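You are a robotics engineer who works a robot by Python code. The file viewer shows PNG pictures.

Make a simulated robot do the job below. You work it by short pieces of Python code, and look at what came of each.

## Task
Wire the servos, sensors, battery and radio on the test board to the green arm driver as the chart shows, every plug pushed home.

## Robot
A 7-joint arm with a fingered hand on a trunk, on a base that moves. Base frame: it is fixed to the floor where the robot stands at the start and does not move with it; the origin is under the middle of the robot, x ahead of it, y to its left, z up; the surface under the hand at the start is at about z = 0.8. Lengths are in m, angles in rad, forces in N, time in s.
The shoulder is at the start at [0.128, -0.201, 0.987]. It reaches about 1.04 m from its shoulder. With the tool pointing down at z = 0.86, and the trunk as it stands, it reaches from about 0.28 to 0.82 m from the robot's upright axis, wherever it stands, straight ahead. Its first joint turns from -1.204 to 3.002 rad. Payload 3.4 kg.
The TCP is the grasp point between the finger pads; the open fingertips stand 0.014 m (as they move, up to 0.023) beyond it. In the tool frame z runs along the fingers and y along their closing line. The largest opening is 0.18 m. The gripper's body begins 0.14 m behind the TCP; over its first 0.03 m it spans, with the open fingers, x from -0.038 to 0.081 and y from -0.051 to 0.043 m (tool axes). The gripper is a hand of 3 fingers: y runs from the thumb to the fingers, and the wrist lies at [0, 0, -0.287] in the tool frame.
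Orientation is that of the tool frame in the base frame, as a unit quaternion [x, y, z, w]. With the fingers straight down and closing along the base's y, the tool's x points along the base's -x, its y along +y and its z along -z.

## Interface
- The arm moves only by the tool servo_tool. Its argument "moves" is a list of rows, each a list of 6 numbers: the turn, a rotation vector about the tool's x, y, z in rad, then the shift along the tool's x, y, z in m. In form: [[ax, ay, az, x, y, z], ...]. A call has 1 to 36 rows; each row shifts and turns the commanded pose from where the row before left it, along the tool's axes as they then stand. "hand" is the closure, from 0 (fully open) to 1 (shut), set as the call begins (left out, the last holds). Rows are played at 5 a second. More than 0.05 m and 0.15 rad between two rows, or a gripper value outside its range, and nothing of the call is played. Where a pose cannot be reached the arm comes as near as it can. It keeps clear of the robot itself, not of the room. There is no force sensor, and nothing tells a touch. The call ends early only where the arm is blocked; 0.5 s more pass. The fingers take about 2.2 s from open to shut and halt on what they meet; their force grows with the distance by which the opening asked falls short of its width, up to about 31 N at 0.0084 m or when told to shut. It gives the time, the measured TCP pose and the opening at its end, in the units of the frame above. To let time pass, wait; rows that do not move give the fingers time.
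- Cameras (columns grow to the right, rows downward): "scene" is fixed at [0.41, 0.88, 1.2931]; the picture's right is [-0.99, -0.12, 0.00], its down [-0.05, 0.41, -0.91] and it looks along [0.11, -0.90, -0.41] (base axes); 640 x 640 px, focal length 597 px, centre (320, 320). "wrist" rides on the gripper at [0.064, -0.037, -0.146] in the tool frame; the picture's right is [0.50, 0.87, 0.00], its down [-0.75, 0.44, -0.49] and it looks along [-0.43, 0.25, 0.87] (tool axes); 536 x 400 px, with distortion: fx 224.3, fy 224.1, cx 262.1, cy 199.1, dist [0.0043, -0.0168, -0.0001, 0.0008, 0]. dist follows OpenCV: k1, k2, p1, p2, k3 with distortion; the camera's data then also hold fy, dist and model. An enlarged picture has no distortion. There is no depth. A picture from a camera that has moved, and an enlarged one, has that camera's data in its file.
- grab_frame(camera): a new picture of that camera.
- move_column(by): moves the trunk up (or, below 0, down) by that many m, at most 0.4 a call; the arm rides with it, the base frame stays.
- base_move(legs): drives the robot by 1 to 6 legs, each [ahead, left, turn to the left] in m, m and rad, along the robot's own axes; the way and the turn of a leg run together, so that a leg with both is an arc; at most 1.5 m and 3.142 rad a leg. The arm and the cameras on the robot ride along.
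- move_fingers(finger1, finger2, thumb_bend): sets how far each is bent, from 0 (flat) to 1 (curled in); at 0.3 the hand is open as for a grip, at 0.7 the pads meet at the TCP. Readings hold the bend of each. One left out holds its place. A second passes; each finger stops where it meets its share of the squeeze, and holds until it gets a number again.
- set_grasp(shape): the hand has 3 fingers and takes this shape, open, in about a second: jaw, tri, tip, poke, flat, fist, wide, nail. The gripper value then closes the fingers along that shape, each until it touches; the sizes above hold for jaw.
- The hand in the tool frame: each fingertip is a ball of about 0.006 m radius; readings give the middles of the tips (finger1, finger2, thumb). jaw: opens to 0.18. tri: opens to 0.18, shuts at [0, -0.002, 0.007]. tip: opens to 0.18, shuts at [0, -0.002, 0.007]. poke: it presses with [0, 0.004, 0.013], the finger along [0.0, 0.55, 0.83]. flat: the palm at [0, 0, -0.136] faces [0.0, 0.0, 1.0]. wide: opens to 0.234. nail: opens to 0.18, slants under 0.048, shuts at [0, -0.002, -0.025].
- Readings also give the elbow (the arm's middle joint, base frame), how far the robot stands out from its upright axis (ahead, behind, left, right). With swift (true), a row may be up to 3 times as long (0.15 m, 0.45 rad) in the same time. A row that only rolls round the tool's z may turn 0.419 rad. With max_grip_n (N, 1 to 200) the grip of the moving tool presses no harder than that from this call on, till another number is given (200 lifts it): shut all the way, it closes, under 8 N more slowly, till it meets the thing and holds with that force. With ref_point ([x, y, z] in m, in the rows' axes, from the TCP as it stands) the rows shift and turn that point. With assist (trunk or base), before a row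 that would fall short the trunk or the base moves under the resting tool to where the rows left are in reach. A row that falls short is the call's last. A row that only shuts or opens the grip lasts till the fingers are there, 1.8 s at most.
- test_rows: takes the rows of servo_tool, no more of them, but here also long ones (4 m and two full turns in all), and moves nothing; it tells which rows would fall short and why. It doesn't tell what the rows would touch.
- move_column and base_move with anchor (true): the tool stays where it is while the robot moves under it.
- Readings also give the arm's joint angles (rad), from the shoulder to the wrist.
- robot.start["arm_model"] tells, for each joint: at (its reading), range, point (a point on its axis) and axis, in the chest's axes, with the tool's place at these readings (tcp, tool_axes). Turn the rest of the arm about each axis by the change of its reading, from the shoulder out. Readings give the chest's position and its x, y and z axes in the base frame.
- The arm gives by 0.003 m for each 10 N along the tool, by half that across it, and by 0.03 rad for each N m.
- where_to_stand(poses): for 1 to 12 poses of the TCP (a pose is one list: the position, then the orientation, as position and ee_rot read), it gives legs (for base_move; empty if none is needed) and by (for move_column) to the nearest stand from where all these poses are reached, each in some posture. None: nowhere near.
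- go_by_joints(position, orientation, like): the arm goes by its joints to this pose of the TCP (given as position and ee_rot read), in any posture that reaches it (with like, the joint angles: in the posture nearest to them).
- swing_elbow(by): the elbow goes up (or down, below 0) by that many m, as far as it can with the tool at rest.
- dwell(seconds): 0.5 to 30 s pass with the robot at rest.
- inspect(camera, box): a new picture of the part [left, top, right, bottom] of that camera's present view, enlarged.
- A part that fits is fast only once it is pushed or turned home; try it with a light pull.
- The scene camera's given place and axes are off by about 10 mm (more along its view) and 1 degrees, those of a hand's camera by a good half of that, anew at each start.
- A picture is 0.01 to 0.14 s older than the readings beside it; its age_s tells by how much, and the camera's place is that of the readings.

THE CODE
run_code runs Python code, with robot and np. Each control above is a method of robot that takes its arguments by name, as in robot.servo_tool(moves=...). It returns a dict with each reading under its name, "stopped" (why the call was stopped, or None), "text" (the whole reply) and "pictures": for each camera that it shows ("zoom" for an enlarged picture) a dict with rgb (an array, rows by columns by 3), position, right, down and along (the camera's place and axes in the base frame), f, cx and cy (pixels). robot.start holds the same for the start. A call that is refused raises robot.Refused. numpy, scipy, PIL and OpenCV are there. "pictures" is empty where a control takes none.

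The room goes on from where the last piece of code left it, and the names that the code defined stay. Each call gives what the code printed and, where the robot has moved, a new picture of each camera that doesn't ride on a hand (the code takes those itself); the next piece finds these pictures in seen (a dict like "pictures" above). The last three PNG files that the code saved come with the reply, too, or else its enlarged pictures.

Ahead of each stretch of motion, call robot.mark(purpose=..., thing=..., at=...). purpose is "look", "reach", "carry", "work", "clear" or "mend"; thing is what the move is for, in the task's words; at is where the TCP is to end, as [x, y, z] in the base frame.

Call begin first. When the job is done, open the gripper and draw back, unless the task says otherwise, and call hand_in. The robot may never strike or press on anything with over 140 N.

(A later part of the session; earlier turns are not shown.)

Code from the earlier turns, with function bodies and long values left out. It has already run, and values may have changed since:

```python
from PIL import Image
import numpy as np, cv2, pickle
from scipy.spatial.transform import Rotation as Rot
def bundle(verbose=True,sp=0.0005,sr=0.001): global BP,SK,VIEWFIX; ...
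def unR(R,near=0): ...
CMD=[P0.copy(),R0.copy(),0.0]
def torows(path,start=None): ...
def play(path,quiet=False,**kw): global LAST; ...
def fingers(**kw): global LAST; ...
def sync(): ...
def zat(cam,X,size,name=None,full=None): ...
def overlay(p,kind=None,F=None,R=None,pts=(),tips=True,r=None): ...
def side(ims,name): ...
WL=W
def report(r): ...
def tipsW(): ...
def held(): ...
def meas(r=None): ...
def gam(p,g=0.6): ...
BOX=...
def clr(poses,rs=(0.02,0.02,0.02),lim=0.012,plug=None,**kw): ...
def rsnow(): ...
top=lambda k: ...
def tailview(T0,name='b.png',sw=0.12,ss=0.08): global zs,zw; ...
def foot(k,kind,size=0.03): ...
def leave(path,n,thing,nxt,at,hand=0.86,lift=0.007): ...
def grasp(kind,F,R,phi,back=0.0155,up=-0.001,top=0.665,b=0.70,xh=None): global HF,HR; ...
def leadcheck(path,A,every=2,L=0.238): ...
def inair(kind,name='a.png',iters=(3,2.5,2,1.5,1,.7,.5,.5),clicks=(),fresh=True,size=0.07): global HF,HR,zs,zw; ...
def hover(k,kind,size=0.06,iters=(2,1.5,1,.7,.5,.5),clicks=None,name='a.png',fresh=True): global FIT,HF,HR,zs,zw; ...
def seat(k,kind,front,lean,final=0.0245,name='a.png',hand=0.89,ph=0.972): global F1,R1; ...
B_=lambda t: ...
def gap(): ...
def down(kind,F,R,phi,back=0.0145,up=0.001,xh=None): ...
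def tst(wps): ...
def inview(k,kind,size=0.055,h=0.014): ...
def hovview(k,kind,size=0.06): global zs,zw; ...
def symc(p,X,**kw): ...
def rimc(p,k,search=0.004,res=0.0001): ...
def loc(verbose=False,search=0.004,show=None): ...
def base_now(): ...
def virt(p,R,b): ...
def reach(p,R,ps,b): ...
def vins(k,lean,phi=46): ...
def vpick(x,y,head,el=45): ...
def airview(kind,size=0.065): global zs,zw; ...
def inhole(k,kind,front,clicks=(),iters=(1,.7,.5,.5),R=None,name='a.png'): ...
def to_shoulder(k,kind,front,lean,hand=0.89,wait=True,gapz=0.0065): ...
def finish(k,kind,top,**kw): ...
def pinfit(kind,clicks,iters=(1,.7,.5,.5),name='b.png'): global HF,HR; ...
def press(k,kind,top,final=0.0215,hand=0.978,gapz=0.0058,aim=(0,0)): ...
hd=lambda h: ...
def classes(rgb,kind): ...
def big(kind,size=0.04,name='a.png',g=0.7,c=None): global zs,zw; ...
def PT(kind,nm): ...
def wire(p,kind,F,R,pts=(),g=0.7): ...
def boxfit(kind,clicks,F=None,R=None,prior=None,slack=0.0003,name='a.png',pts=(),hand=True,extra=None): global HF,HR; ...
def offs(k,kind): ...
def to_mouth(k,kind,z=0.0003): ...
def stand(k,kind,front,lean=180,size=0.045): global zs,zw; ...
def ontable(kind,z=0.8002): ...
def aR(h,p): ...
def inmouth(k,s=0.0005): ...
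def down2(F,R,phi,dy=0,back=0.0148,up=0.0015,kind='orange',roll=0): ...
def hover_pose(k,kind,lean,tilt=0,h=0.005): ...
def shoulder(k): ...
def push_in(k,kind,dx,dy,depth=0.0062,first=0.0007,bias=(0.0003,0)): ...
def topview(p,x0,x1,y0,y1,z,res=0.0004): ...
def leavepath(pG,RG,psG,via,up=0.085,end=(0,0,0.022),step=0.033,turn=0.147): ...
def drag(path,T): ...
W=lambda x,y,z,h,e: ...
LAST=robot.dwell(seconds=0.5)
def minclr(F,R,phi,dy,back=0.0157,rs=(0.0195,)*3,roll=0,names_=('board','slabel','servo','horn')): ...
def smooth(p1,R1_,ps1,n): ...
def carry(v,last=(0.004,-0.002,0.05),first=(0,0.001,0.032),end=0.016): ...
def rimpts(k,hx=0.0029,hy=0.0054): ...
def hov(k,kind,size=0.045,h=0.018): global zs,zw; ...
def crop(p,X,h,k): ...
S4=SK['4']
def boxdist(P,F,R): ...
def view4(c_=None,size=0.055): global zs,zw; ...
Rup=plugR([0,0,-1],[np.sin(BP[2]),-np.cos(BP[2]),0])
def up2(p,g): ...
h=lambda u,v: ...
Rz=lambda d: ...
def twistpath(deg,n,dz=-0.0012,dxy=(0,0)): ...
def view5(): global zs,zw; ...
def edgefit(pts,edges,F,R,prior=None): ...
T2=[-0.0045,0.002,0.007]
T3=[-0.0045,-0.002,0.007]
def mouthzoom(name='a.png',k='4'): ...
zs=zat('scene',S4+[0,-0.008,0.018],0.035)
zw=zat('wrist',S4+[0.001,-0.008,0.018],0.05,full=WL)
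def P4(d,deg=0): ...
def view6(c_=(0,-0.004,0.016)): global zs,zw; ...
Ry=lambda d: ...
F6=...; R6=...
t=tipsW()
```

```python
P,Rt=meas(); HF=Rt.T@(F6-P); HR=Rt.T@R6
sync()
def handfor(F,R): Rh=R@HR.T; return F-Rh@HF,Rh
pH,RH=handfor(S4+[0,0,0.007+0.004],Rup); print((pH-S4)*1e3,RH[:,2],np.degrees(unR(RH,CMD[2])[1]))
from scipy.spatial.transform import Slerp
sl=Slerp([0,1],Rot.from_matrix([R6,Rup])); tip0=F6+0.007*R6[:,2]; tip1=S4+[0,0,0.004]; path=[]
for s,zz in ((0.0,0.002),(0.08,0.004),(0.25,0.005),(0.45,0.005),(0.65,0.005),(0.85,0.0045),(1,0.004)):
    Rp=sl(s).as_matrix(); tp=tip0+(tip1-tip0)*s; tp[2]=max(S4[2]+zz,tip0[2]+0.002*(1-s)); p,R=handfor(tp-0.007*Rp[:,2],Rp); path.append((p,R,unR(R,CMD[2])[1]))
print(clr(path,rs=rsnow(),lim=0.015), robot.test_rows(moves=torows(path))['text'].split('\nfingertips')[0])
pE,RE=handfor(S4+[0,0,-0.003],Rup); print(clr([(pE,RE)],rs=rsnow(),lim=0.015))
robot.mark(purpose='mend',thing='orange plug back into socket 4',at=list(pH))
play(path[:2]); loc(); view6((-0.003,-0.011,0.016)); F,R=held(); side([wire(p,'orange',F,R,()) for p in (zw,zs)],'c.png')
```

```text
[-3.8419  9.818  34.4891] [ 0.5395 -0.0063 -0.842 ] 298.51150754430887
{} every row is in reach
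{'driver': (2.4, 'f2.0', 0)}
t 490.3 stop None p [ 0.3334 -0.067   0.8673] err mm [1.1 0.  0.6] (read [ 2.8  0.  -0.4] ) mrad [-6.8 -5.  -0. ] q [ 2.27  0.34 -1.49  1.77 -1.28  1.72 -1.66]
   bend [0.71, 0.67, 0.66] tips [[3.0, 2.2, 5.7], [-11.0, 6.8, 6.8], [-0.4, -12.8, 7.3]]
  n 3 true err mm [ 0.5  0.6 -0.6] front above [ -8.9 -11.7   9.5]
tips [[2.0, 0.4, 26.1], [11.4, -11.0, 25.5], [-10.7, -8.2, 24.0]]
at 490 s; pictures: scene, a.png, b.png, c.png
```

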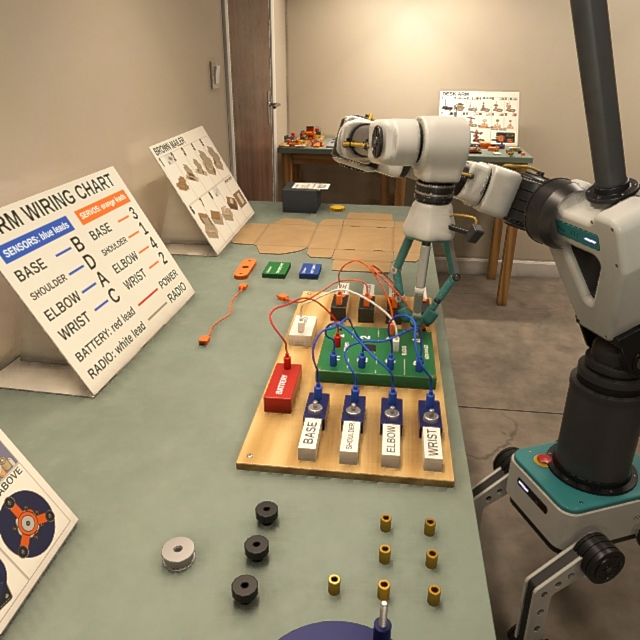

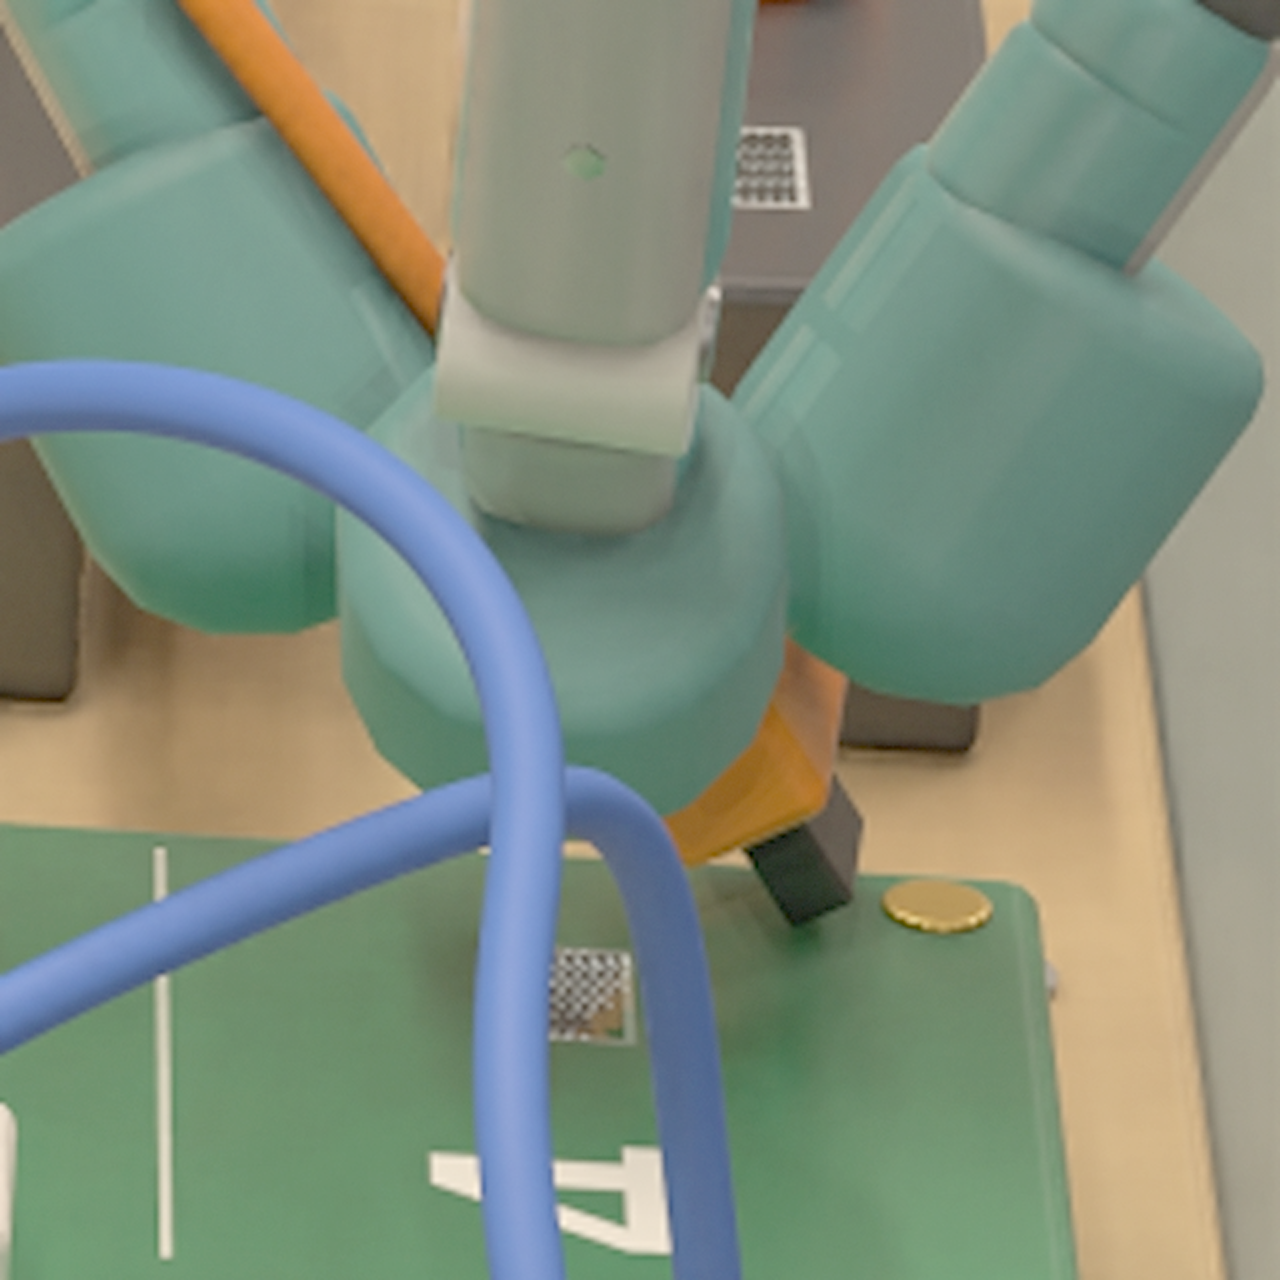

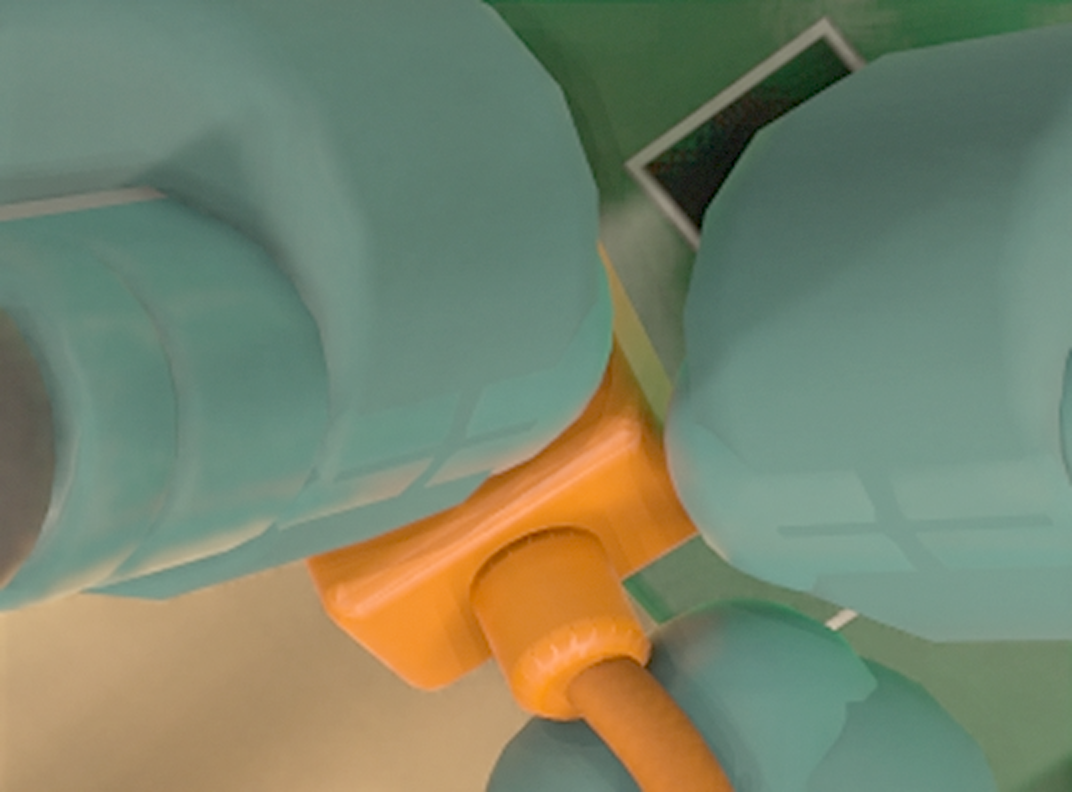

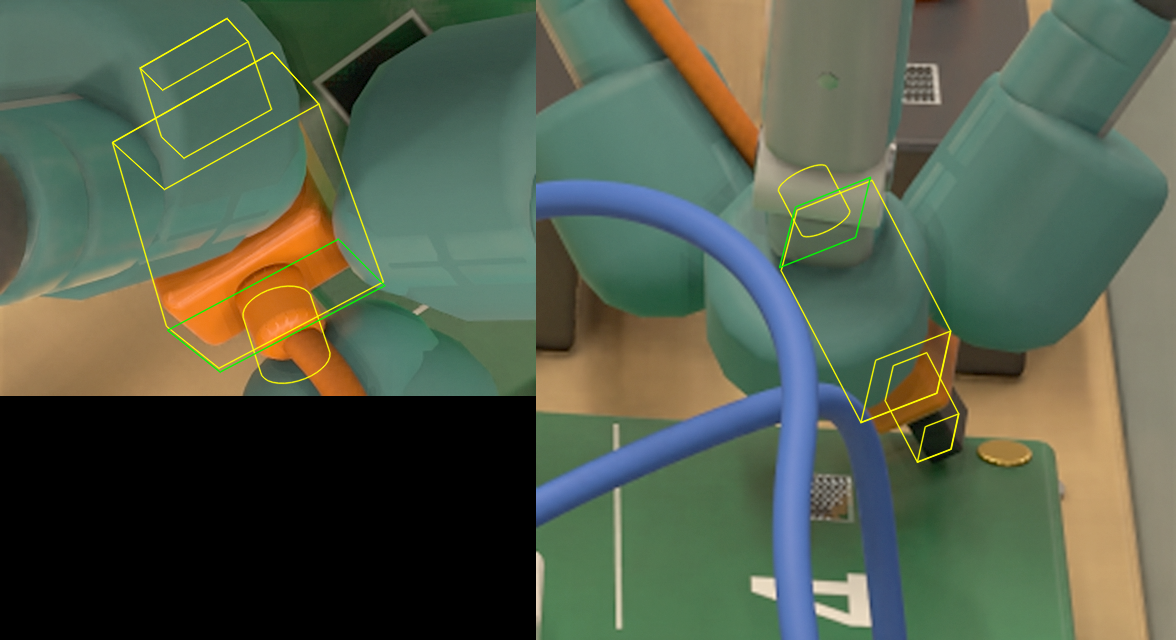

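```python
F6,R6=edgefit([('w','rt1',h(630,428)),('w','rt2',h(335,607)),('w','rb2',h(425,690)),('w','B',h(592,690)),('s','ft1',h(822,802)),('s','fb1',h(692,866)),('s',T2,h(852,900)),('s',T3,h(800,926)),('s',[0.0045,0.002,0.007],h(863,824))],[('w','rb1','rb2',h(690,537)),('w','rb1','fb1',h(640,318)),('s','ft1','ft2',h(845,700))],F6,R6)
sh=shoulder('4'); print('in plug',np.round((tipsW()-F6)@R6*1e3,1).tolist()); print('tongue',(F6+R6[:,2]*0.007-S4)*1e3); print(R6); print(LAST['finger_gap'])
side([overlay(gam(p,0.7),'orange',F6,R6,tips=True) for p in (zw,zs)],'a.png')
```

```text
res [ 0.7  0.1 -0.2  0.7  0.1  0.2 -0.5 -0.5  0.3  0.2 -0.1 -0.1  0.4  0.1 -0.4  0.2  0.3 -0.1 -0.  -0.2  0.2]
front [-10.7039 -12.8531   7.8191] shoulder [ -0.1491 -13.0694  24.8058] tips [[2.0, 0.4, 26.1], [11.4, -11.0, 25.5], [-10.7, -8.2, 24.0]] tcp [ 0.7608 -3.1004 31.7551]
in plug [[-13.6, 0.6, -22.1], [-3.3, -9.1, -26.6], [-3.7, 9.1, -13.7]]
tongue [-14.3981 -12.7773   1.8737]
[[-0.1136 -0.8418 -0.5277]
 [-0.9918  0.1271  0.0108]
 [ 0.058   0.5247 -0.8493]]
0.0006
at 490 s; pictures: a.png
```

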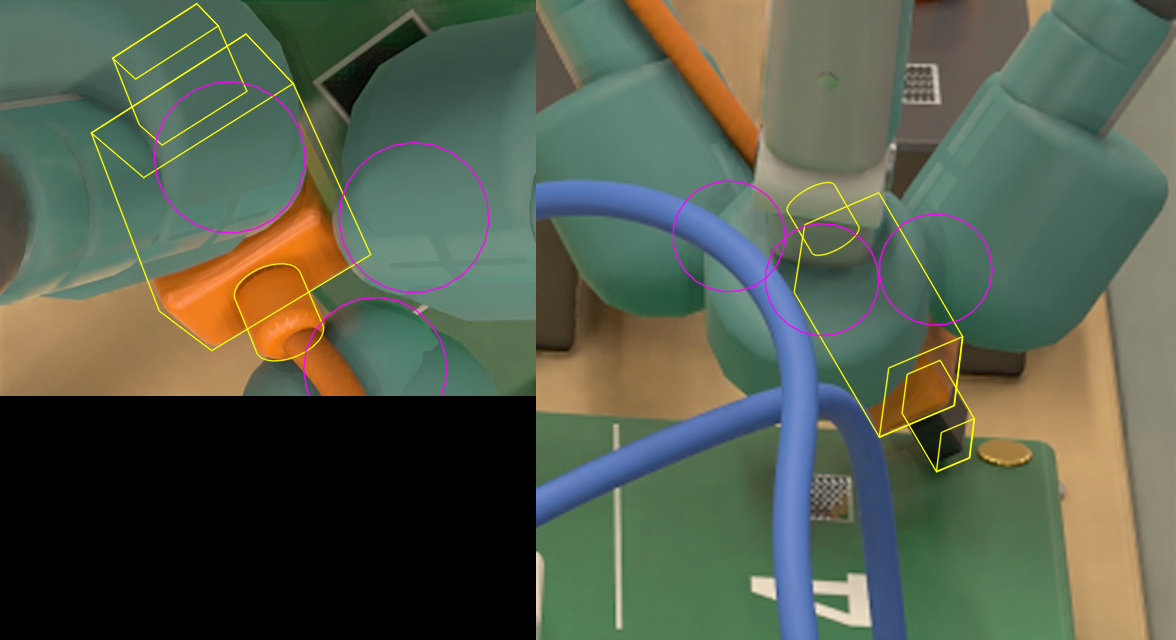

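```python
sync(); c=CMD[0].copy(); R_=CMD[1].copy(); ps_=CMD[2]
play([(c+np.array(d)*1e-3,R_,ps_) for d in [(-2,0,-1.5),(-4.5,0,-2.2),(-7,0,-2.2)]]); loc(); view6((-0.007,-0.011,0.016))
```

```text
t 491.5 stop None p [ 0.3272 -0.0681  0.864 ] err mm [ 1.4 -1.6 -0. ] (read [ 0.  -1.   0.3] ) mrad [-1.5 -2.9  0.9] q [ 2.29  0.34 -1.5   1.79 -1.26  1.7  -1.65]
   bend [0.71, 0.67, 0.66] tips [[3.0, 2.2, 5.7], [-11.9, 6.6, 7.6], [-0.4, -12.8, 7.3]]
  n 3 true err mm [ 0.1 -0.2 -0.2] front above [-15.7 -11.9   7.1]
tips [[-4.9, 0.3, 23.7], [4.6, -12.0, 22.4], [-17.6, -8.3, 21.6]]
at 492 s; pictures: scene, a.png, b.png
```

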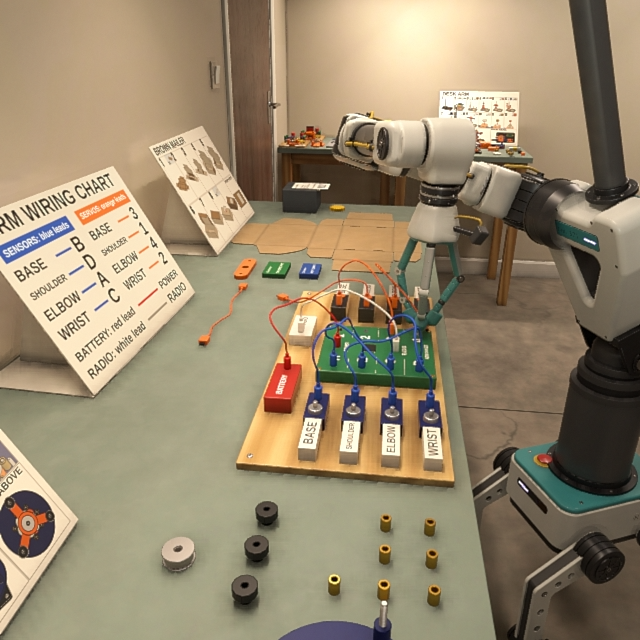

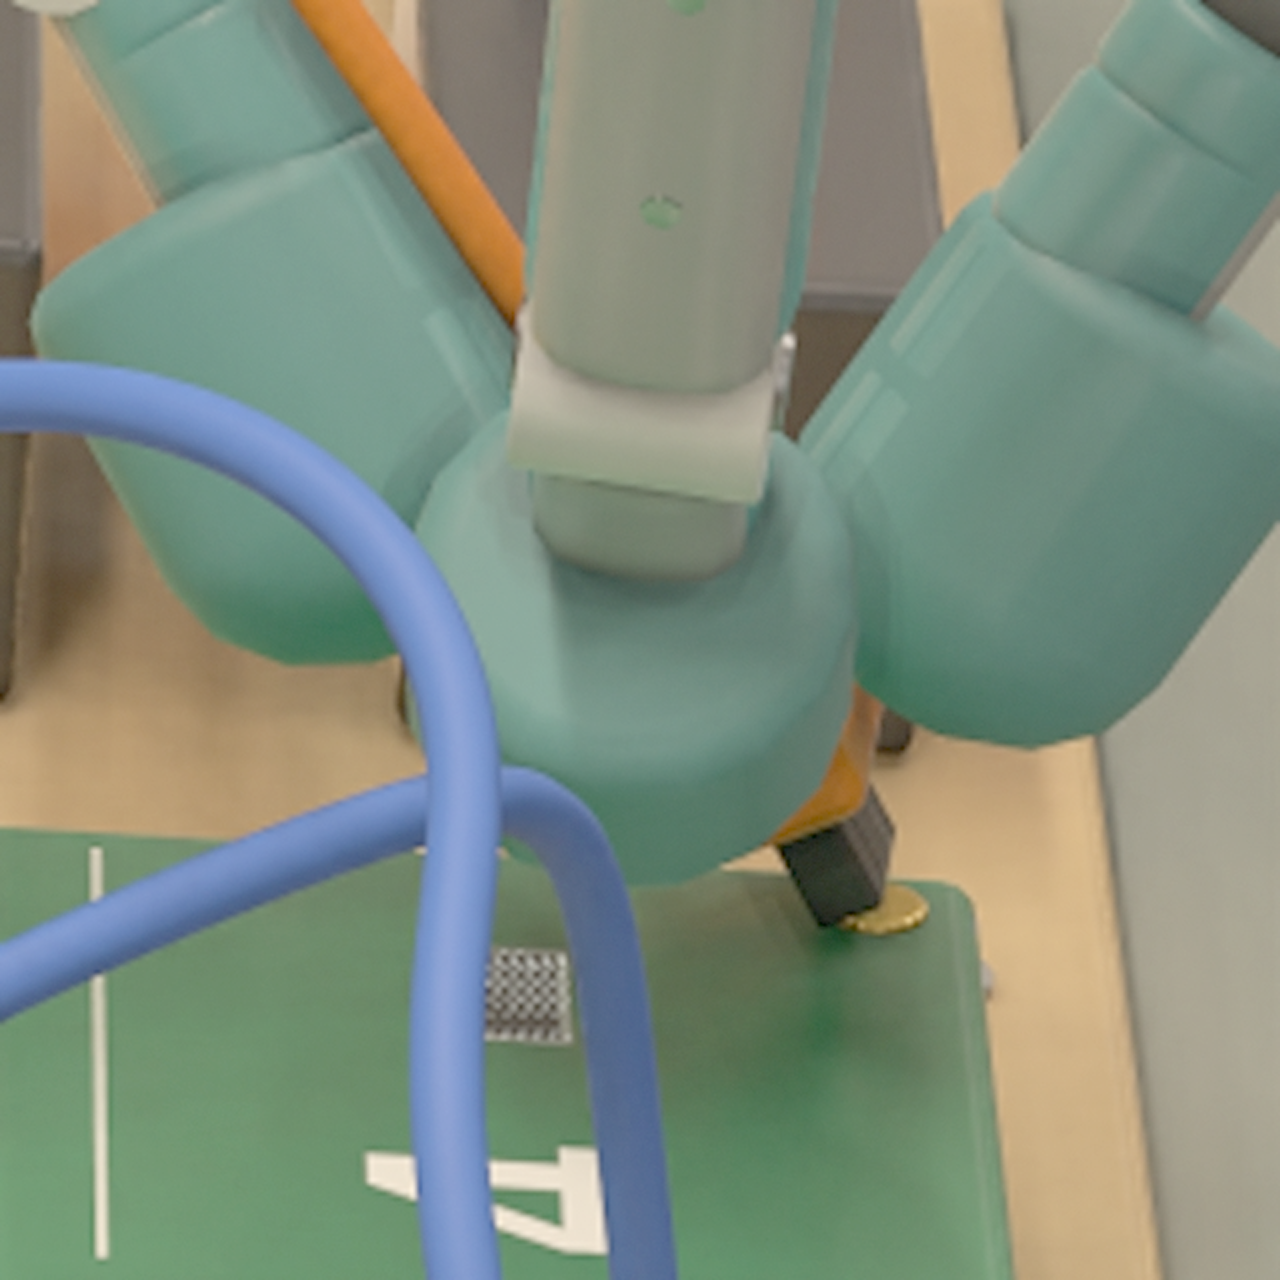

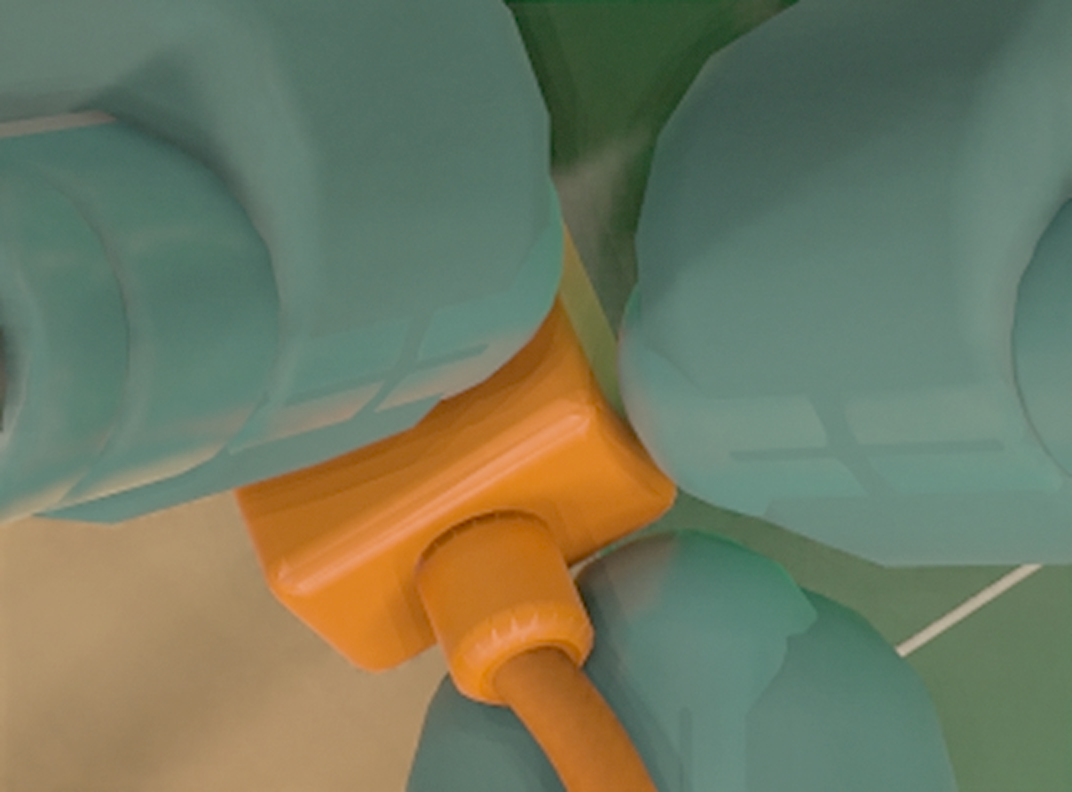

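```python
T4=[0.0045,0.002,0.007]
F6,R6=edgefit([('w','rt1',h(586,414)),('w','rt2',h(278,585)),('w','rb2',h(372,670)),('w','rb1',h(677,497)),('w','B',h(532,680)),('s','ft1',h(862,802)),('s',T2,h(880,906)),('s',T3,h(824,928)),('s',T4,h(896,830))],[('w','rb1','fb1',h(590,285)),('s','ft1','ft2',h(880,715)),('s','ft1','fb1',h(778,845))],F6+[-0.006,0,0],R6)
sh=shoulder('4'); print('in plug',np.round((tipsW()-F6)@R6*1e3,1).tolist()); print('tongue',(F6+R6[:,2]*0.007-S4)*1e3); print(R6); print(LAST['finger_gap'])
side([overlay(gam(p,0.7),'orange',F6,R6,tips=True) for p in (zw,zs)],'a.png')
```

```text
res [ 0.3 -0.1 -0.2  0.6 -0.   0.3  0.2  0.1 -0.4 -0.8  0.1  0.3  0.5 -0.  -0.2  0.2  0.2 -0.  -0.2  0.2 -0.3]
front [-16.0868 -13.7422   7.5686] shoulder [ -6.2027 -14.2199  24.9489] tips [[-4.9, 0.3, 23.7], [4.6, -12.0, 22.4], [-17.6, -8.3, 21.6]] tcp [-6.1556 -3.2585 29.3794]
in plug [[-14.6, 0.2, -19.2], [-3.6, -10.3, -23.1], [-4.6, 8.9, -11.3]]
tongue [-19.5462 -13.5749   1.4855]
[[-0.1254 -0.8603 -0.4942]
 [-0.9911  0.1308  0.0239]
 [ 0.0441  0.4928 -0.869 ]]
0.0006
at 492 s; pictures: a.png
```

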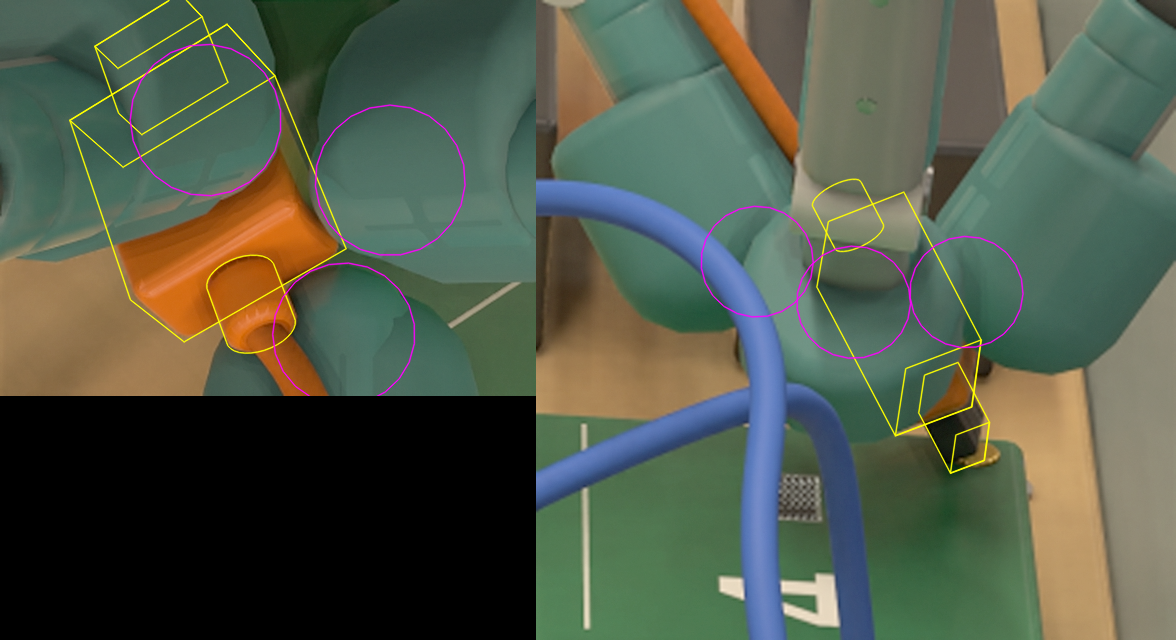

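```python
fingers(finger2=0.69,thumb_bend=0.69); loc(); view6((-0.007,-0.011,0.016)); t=tipsW(); print('thumb-f2',np.linalg.norm(t[1]-t[2])*1e3)
```

```text
t 493.1 stop None p [ 0.326  -0.0692  0.8646] err mm [ 0.2 -2.7  0.6] (read [ 1.  -1.6 -0.1] ) mrad [-2.  -1.   0.5] q [ 2.29  0.34 -1.5   1.79 -1.26  1.7  -1.65]
   bend [0.68, 0.7, 0.7] tips [[8.4, 5.9, 9.5], [-1.4, 9.0, 6.8], [-0.3, -1.5, 7.5]]
  n 3 true err mm [ 0.3 -2.6  0.7] front above [-15.5 -14.4   8. ]
tips [[-3.0, 4.1, 20.8], [3.3, -3.9, 23.9], [-6.9, -6.6, 22.7]]
thumb-f2 10.580402730241227
at 494 s; pictures: scene, a.png, b.png
```

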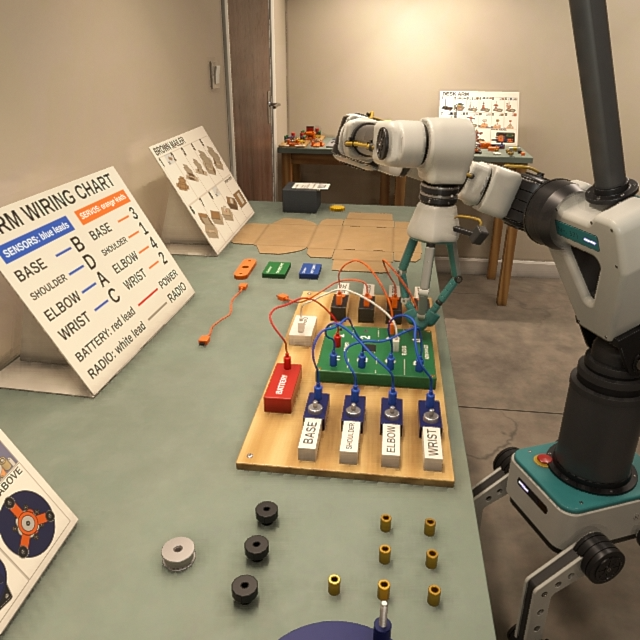

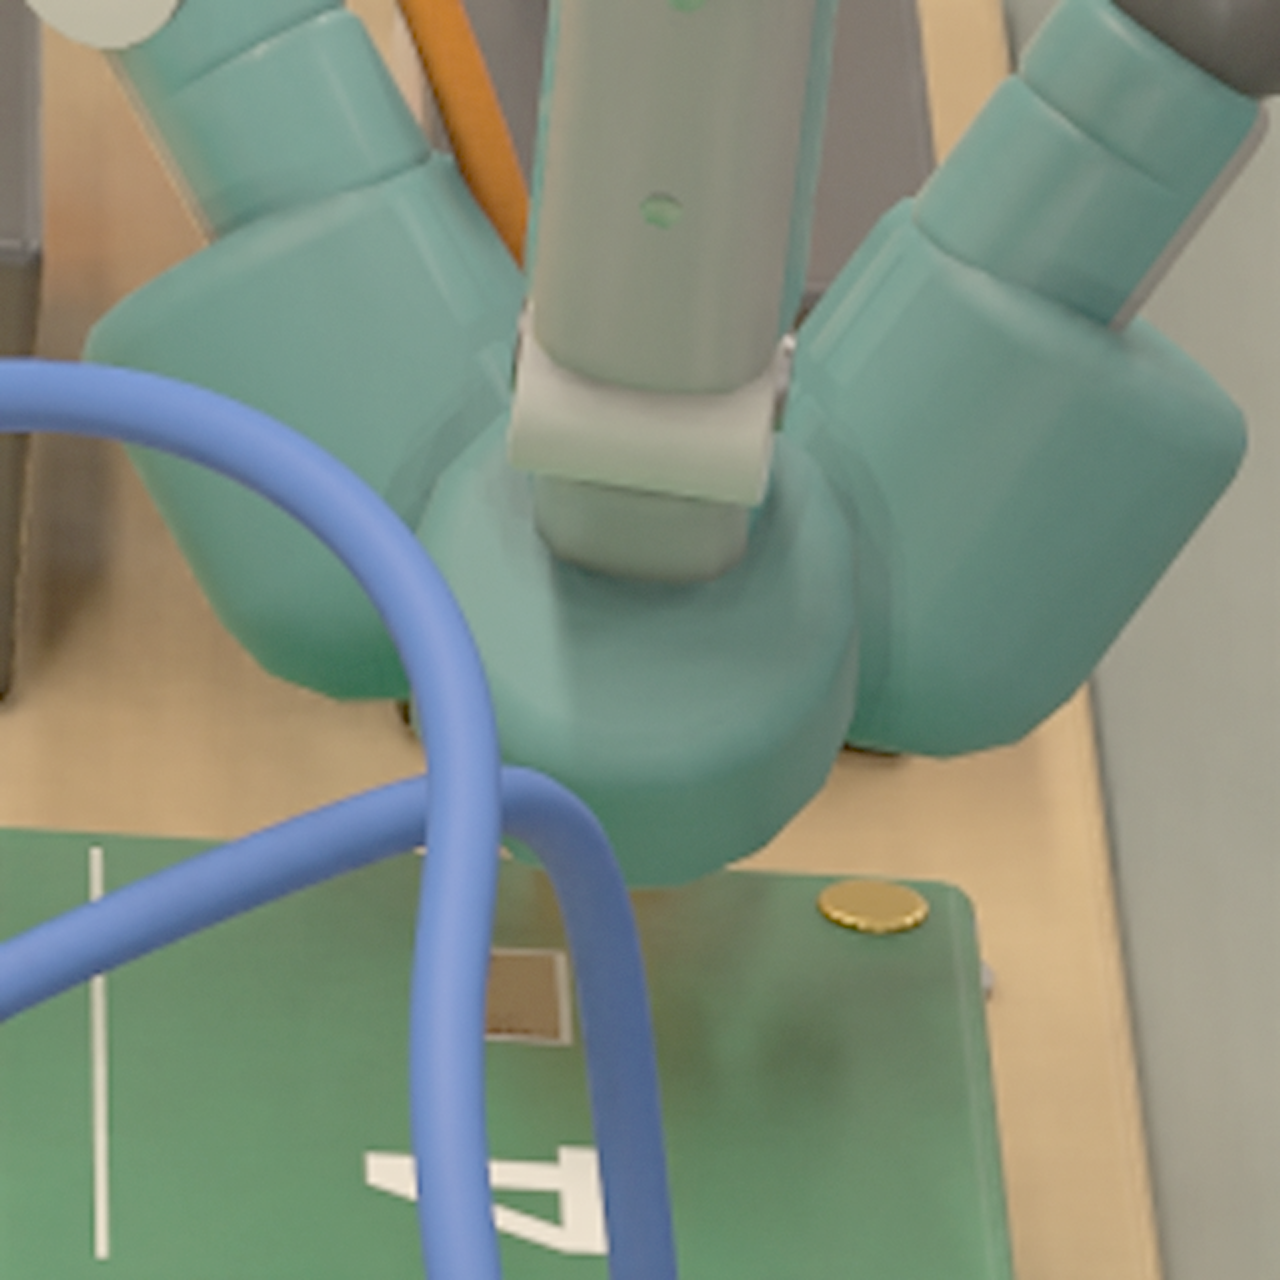

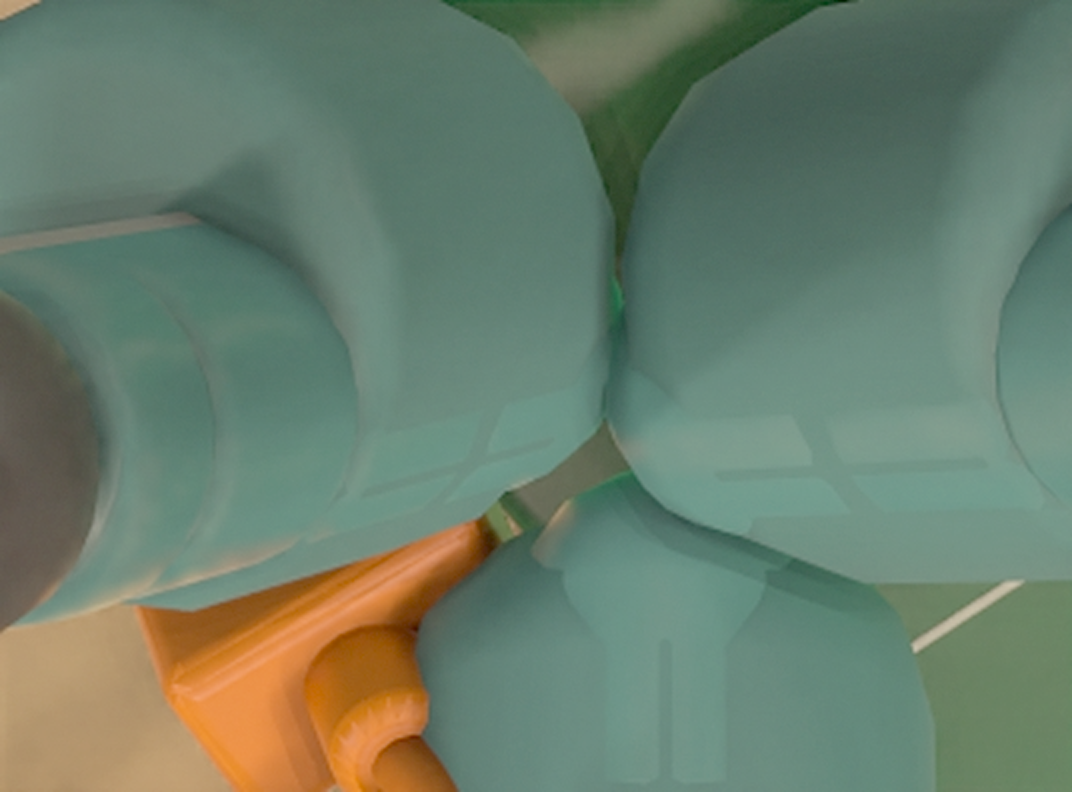

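```python
LAST=robot.dwell(seconds=0.5); report(LAST); loc()
zs=zat('scene',S4+[0.01,-0.03,0.04],0.11); zw=zat('wrist',S4+[-0.005,-0.022,0.016],0.06,full=WL)
Image.fromarray(up2(zs,0.6)).save('a.png'); Image.fromarray(up2(zw,0.55)).save('b.png'); Image.fromarray(up2(WL,0.7)).save('c.png'); print('tips',np.round((tipsW()-S4)*1e3,1).tolist())
```

```text
t 494.3 stop None p [ 0.326  -0.0673  0.864 ] err mm [ 0.3 -0.8  0. ] (read [ 0.9 -1.6  0.4] ) mrad [ 1.3 -1.3  2. ] q [ 2.29  0.34 -1.5   1.79 -1.26  1.7  -1.65]
   bend [0.71, 0.69, 0.69] tips [[5.7, 1.3, 6.6], [-7.5, 4.7, 7.3], [-0.4, -9.1, 7.3]]
  n 3 true err mm [ 0.3 -0.8  0. ] front above [-15.5 -12.4   7.3]
tips [[-6.4, 1.9, 22.9], [1.5, -9.2, 22.7], [-13.9, -7.6, 22.0]]
at 494 s; pictures: scene, a.png, b.png, c.png
```

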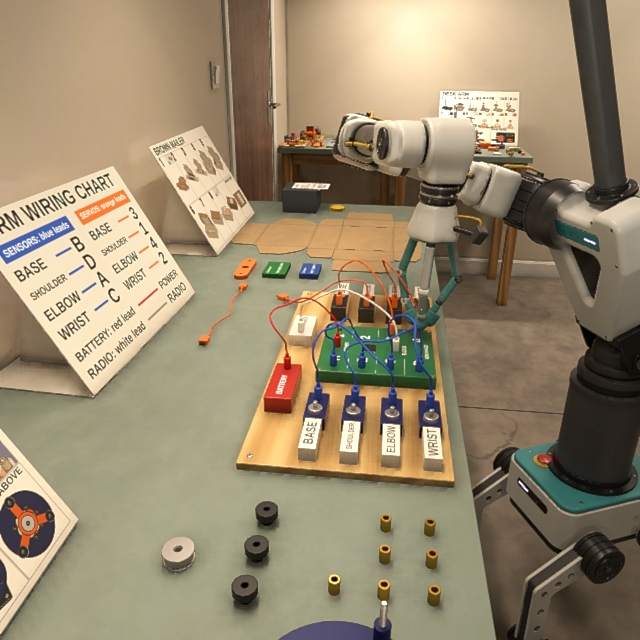

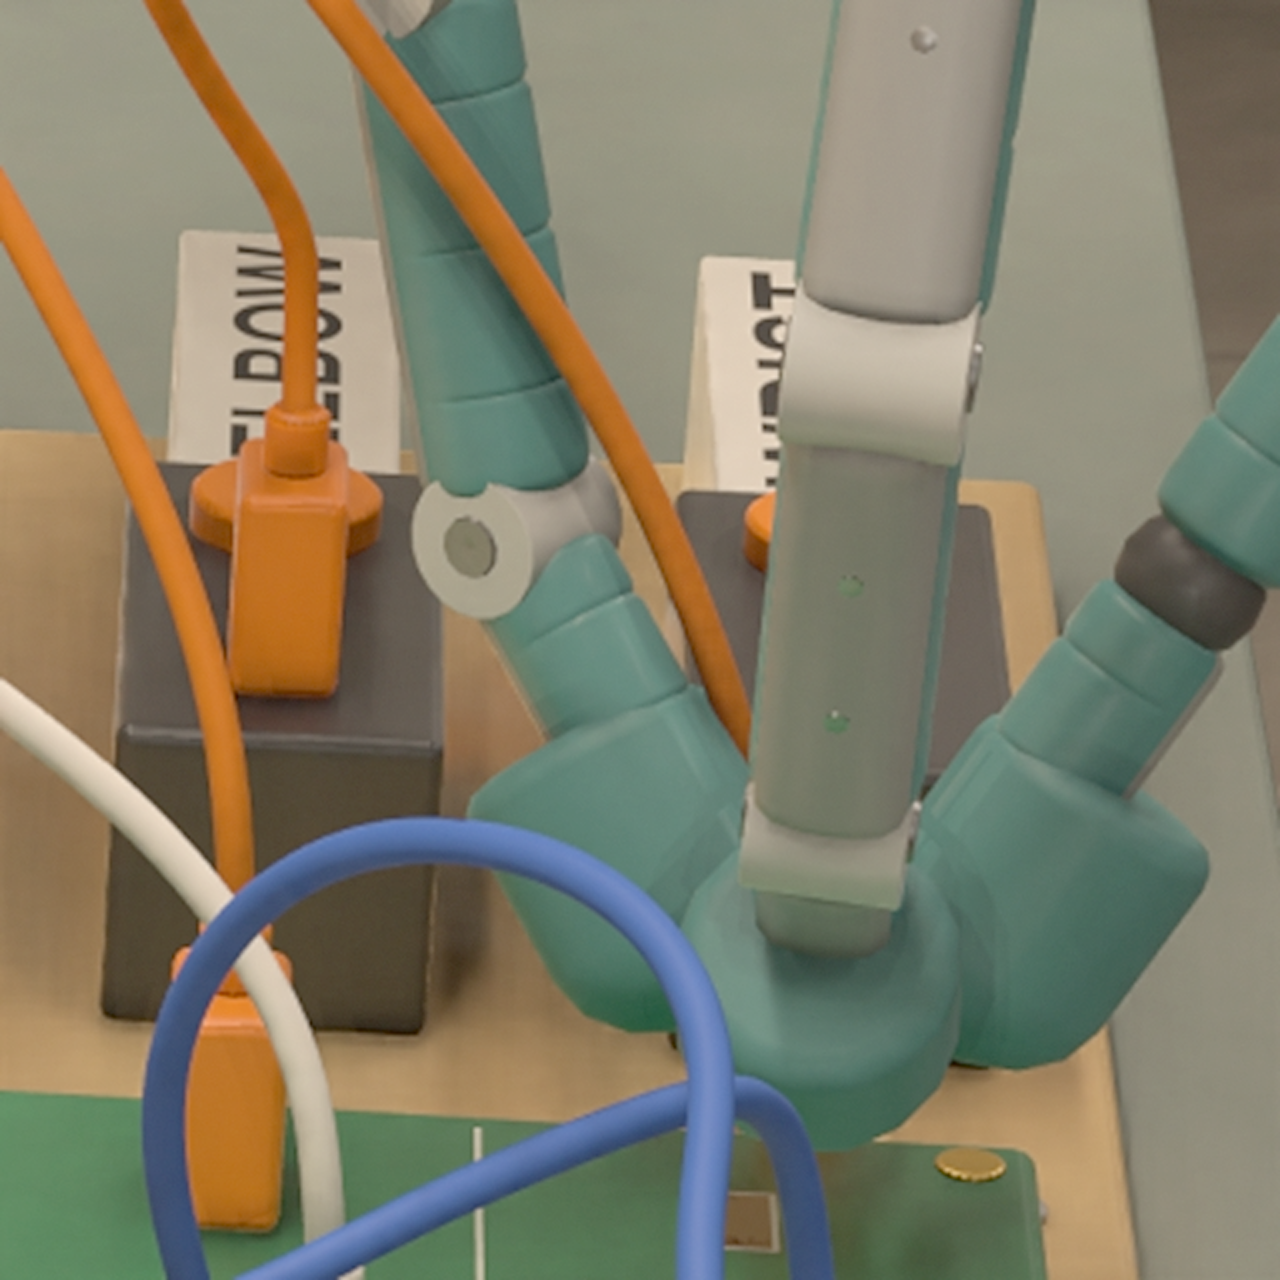

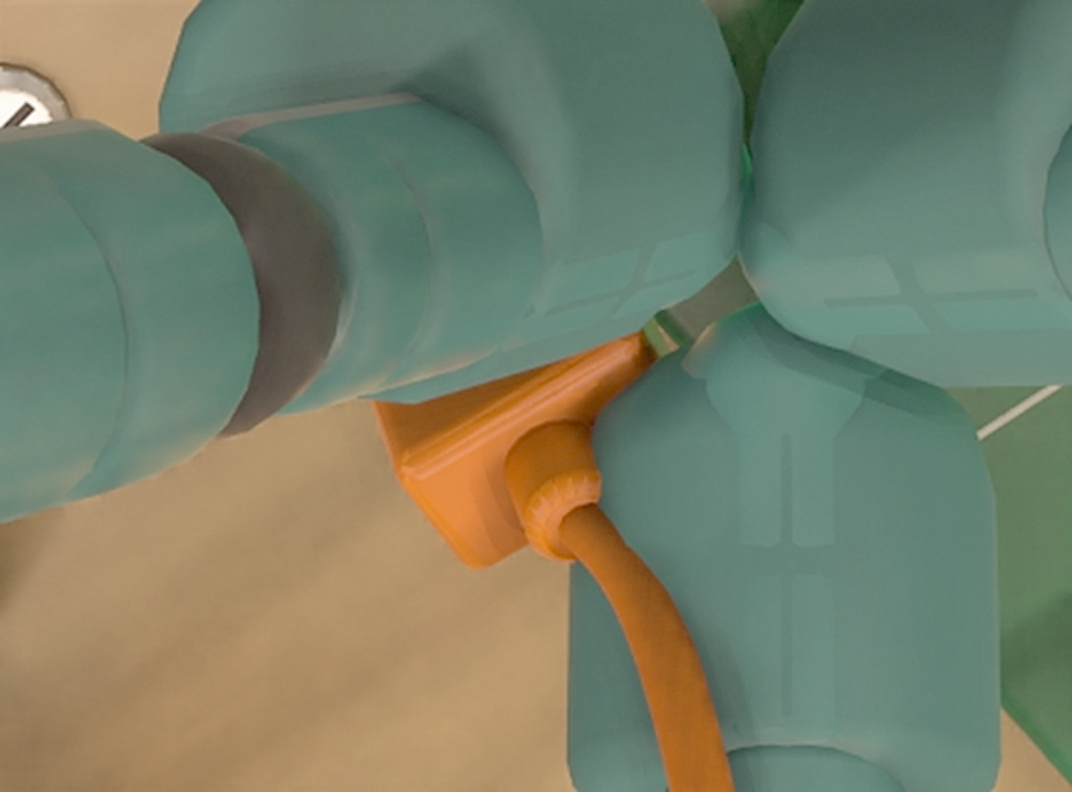

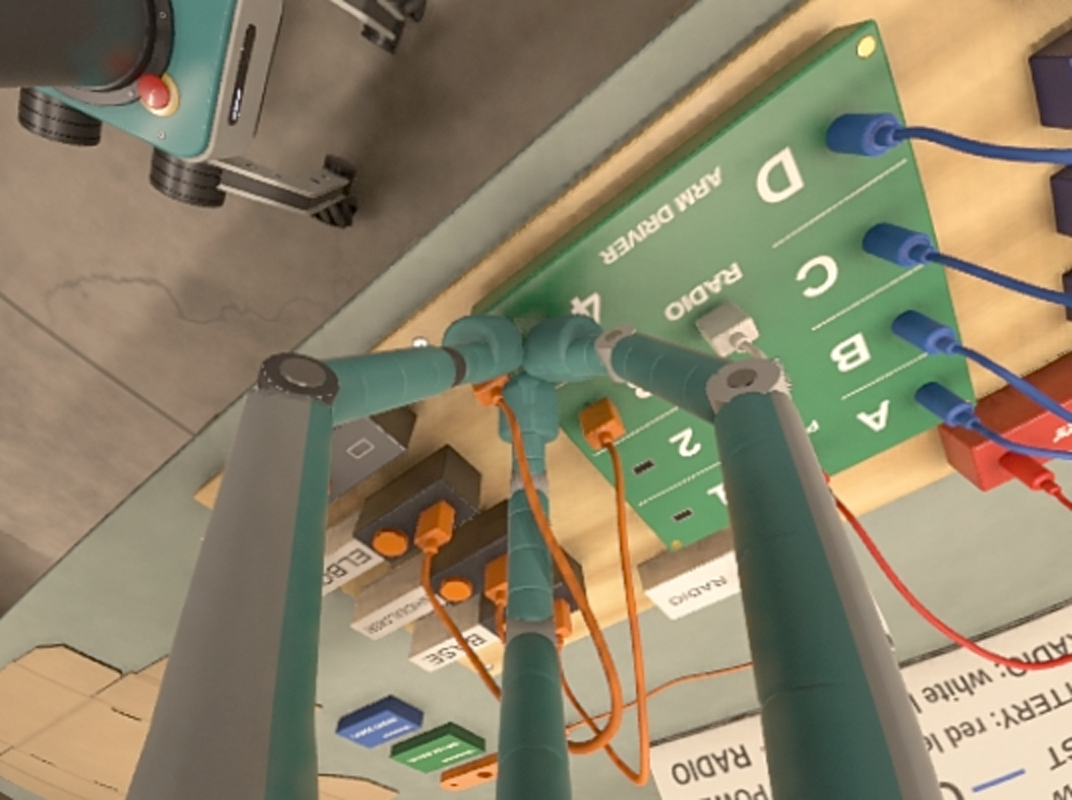

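```python
F6,R6=edgefit([('w','rt1',h(645,335)),('w','rt2',h(398,472)),('w','rb2',h(474,570)),('w','B',h(570,520))],[('w','rt2','ft2',h(375,403)),('w','rb2','rb1',h(525,545))],S4+[-0.008,-0.022,0.002],Rz(-10)@Ry(10)@Rup)
sh=shoulder('4'); print('in plug',np.round((tipsW()-F6)@R6*1e3,1).tolist()); print('tongue',(F6+R6[:,2]*0.007-S4)*1e3); print(R6); print(BP, (S4[:2]-BP[:2]))
side([overlay(gam(p,0.7),'orange',F6,R6,tips=True) for p in (zw,zat('scene',S4+[0,-0.01,0.01],0.03))],'a.png')
```

```text
res [-0.1  0.  -0.2  0.  -0.1  0.1  0.2 -0.  -0.3  0.1]
front [ -8.6225 -21.7993   5.4203] shoulder [ -4.886  -19.9788  24.9836] tips [[-6.4, 1.9, 22.9], [1.5, -9.2, 22.7], [-13.9, -7.6, 22.0]] tcp [-5.892  -3.8547 29.6019]
in plug [[-21.3, 5.6, -19.7], [-12.0, -4.4, -19.9], [-10.8, 10.7, -16.5]]
tongue [ -9.9303 -22.4364  -1.4269]
[[-0.1829 -0.9652 -0.1868]
 [-0.9751  0.2024 -0.091 ]
 [ 0.1257  0.1655 -0.9782]]
[ 0.3995 -0.001  -0.0239  0.044   0.064   0.8344  0.066  -0.03    0.     -0.      0.052  -0.16    0.8424 -0.      0.16    0.8324  0.134   0.09    0.8384
  0.134  -0.05    0.8344] [-0.0675 -0.0624]
at 494 s; pictures: a.png
```

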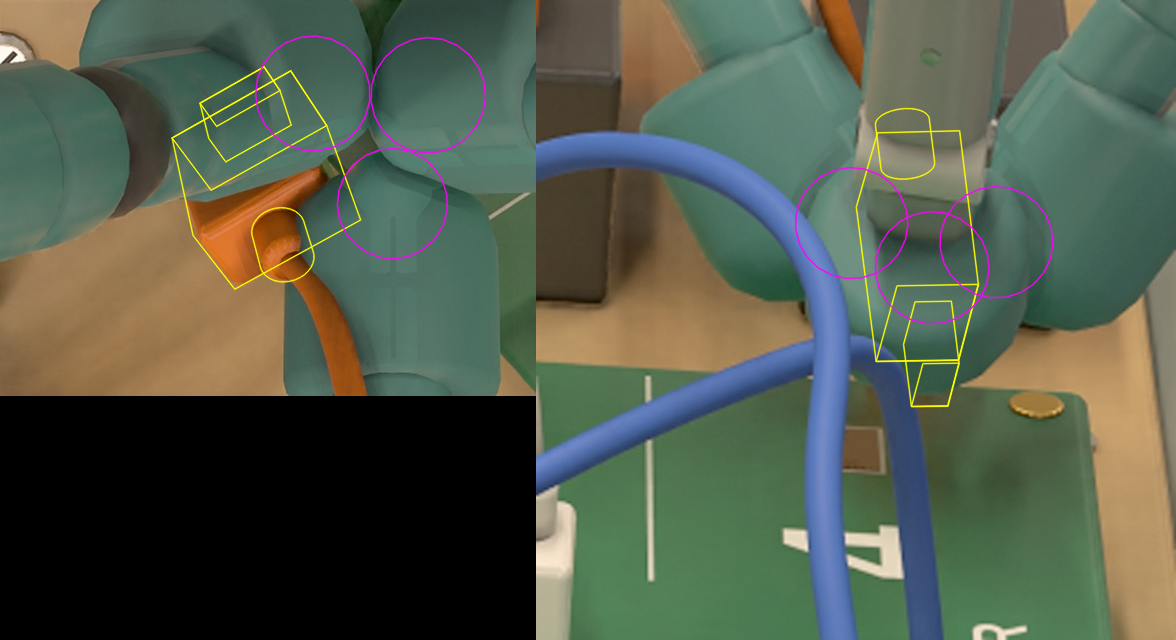

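```python
sync(); c=CMD[0].copy(); R_=CMD[1].copy(); ps_=CMD[2]
path=[(c+np.array(d)*1e-3,R_,ps_) for d in [(0,0,4),(0,1,9),(1,5,12),(2,11,13),(3,17,13),(3,20,13)]]
print(clr(path,rs=rsnow(),lim=0.02))
robot.mark(purpose='mend',thing='orange plug back over the driver',at=list(path[-1][0]))
play(path); loc()
def view7(size=0.06):
    global zw,zs
    c_=tipsW().mean(0)+[0,-0.005,-0.005]; zs=zat('scene',c_,0.04); zw=zat('wrist',c_,size,full=WL)
    Image.fromarray(up2(zs,0.5)).save('a.png'); Image.fromarray(up2(zw,0.55)).save('b.png'); print('tips',np.round((tipsW()-S4)*1e3,1).tolist())
view7()
```

```text
{'lead o1': (19.3, 'f1.1', 5)}
t 495.9 stop None p [ 0.3305 -0.0487  0.876 ] err mm [ 1.4 -1.5 -1.1] (read [ 0.3  0.1 -0.2] ) mrad [-2.1 -1.8  0.3] q [ 2.3   0.29 -1.49  1.71 -1.26  1.72 -1.67]
   bend [0.71, 0.69, 0.69] tips [[5.7, 1.3, 6.6], [-7.5, 4.7, 7.3], [-0.4, -9.1, 7.3]]
  n 2 true err mm [ 0.7 -1.  -1.5] front above [-11.7   6.5  18.8]
tips [[-2.7, 20.8, 34.4], [5.3, 9.7, 34.2], [-10.2, 11.4, 33.4]]
at 496 s; pictures: scene, a.png, b.png
```

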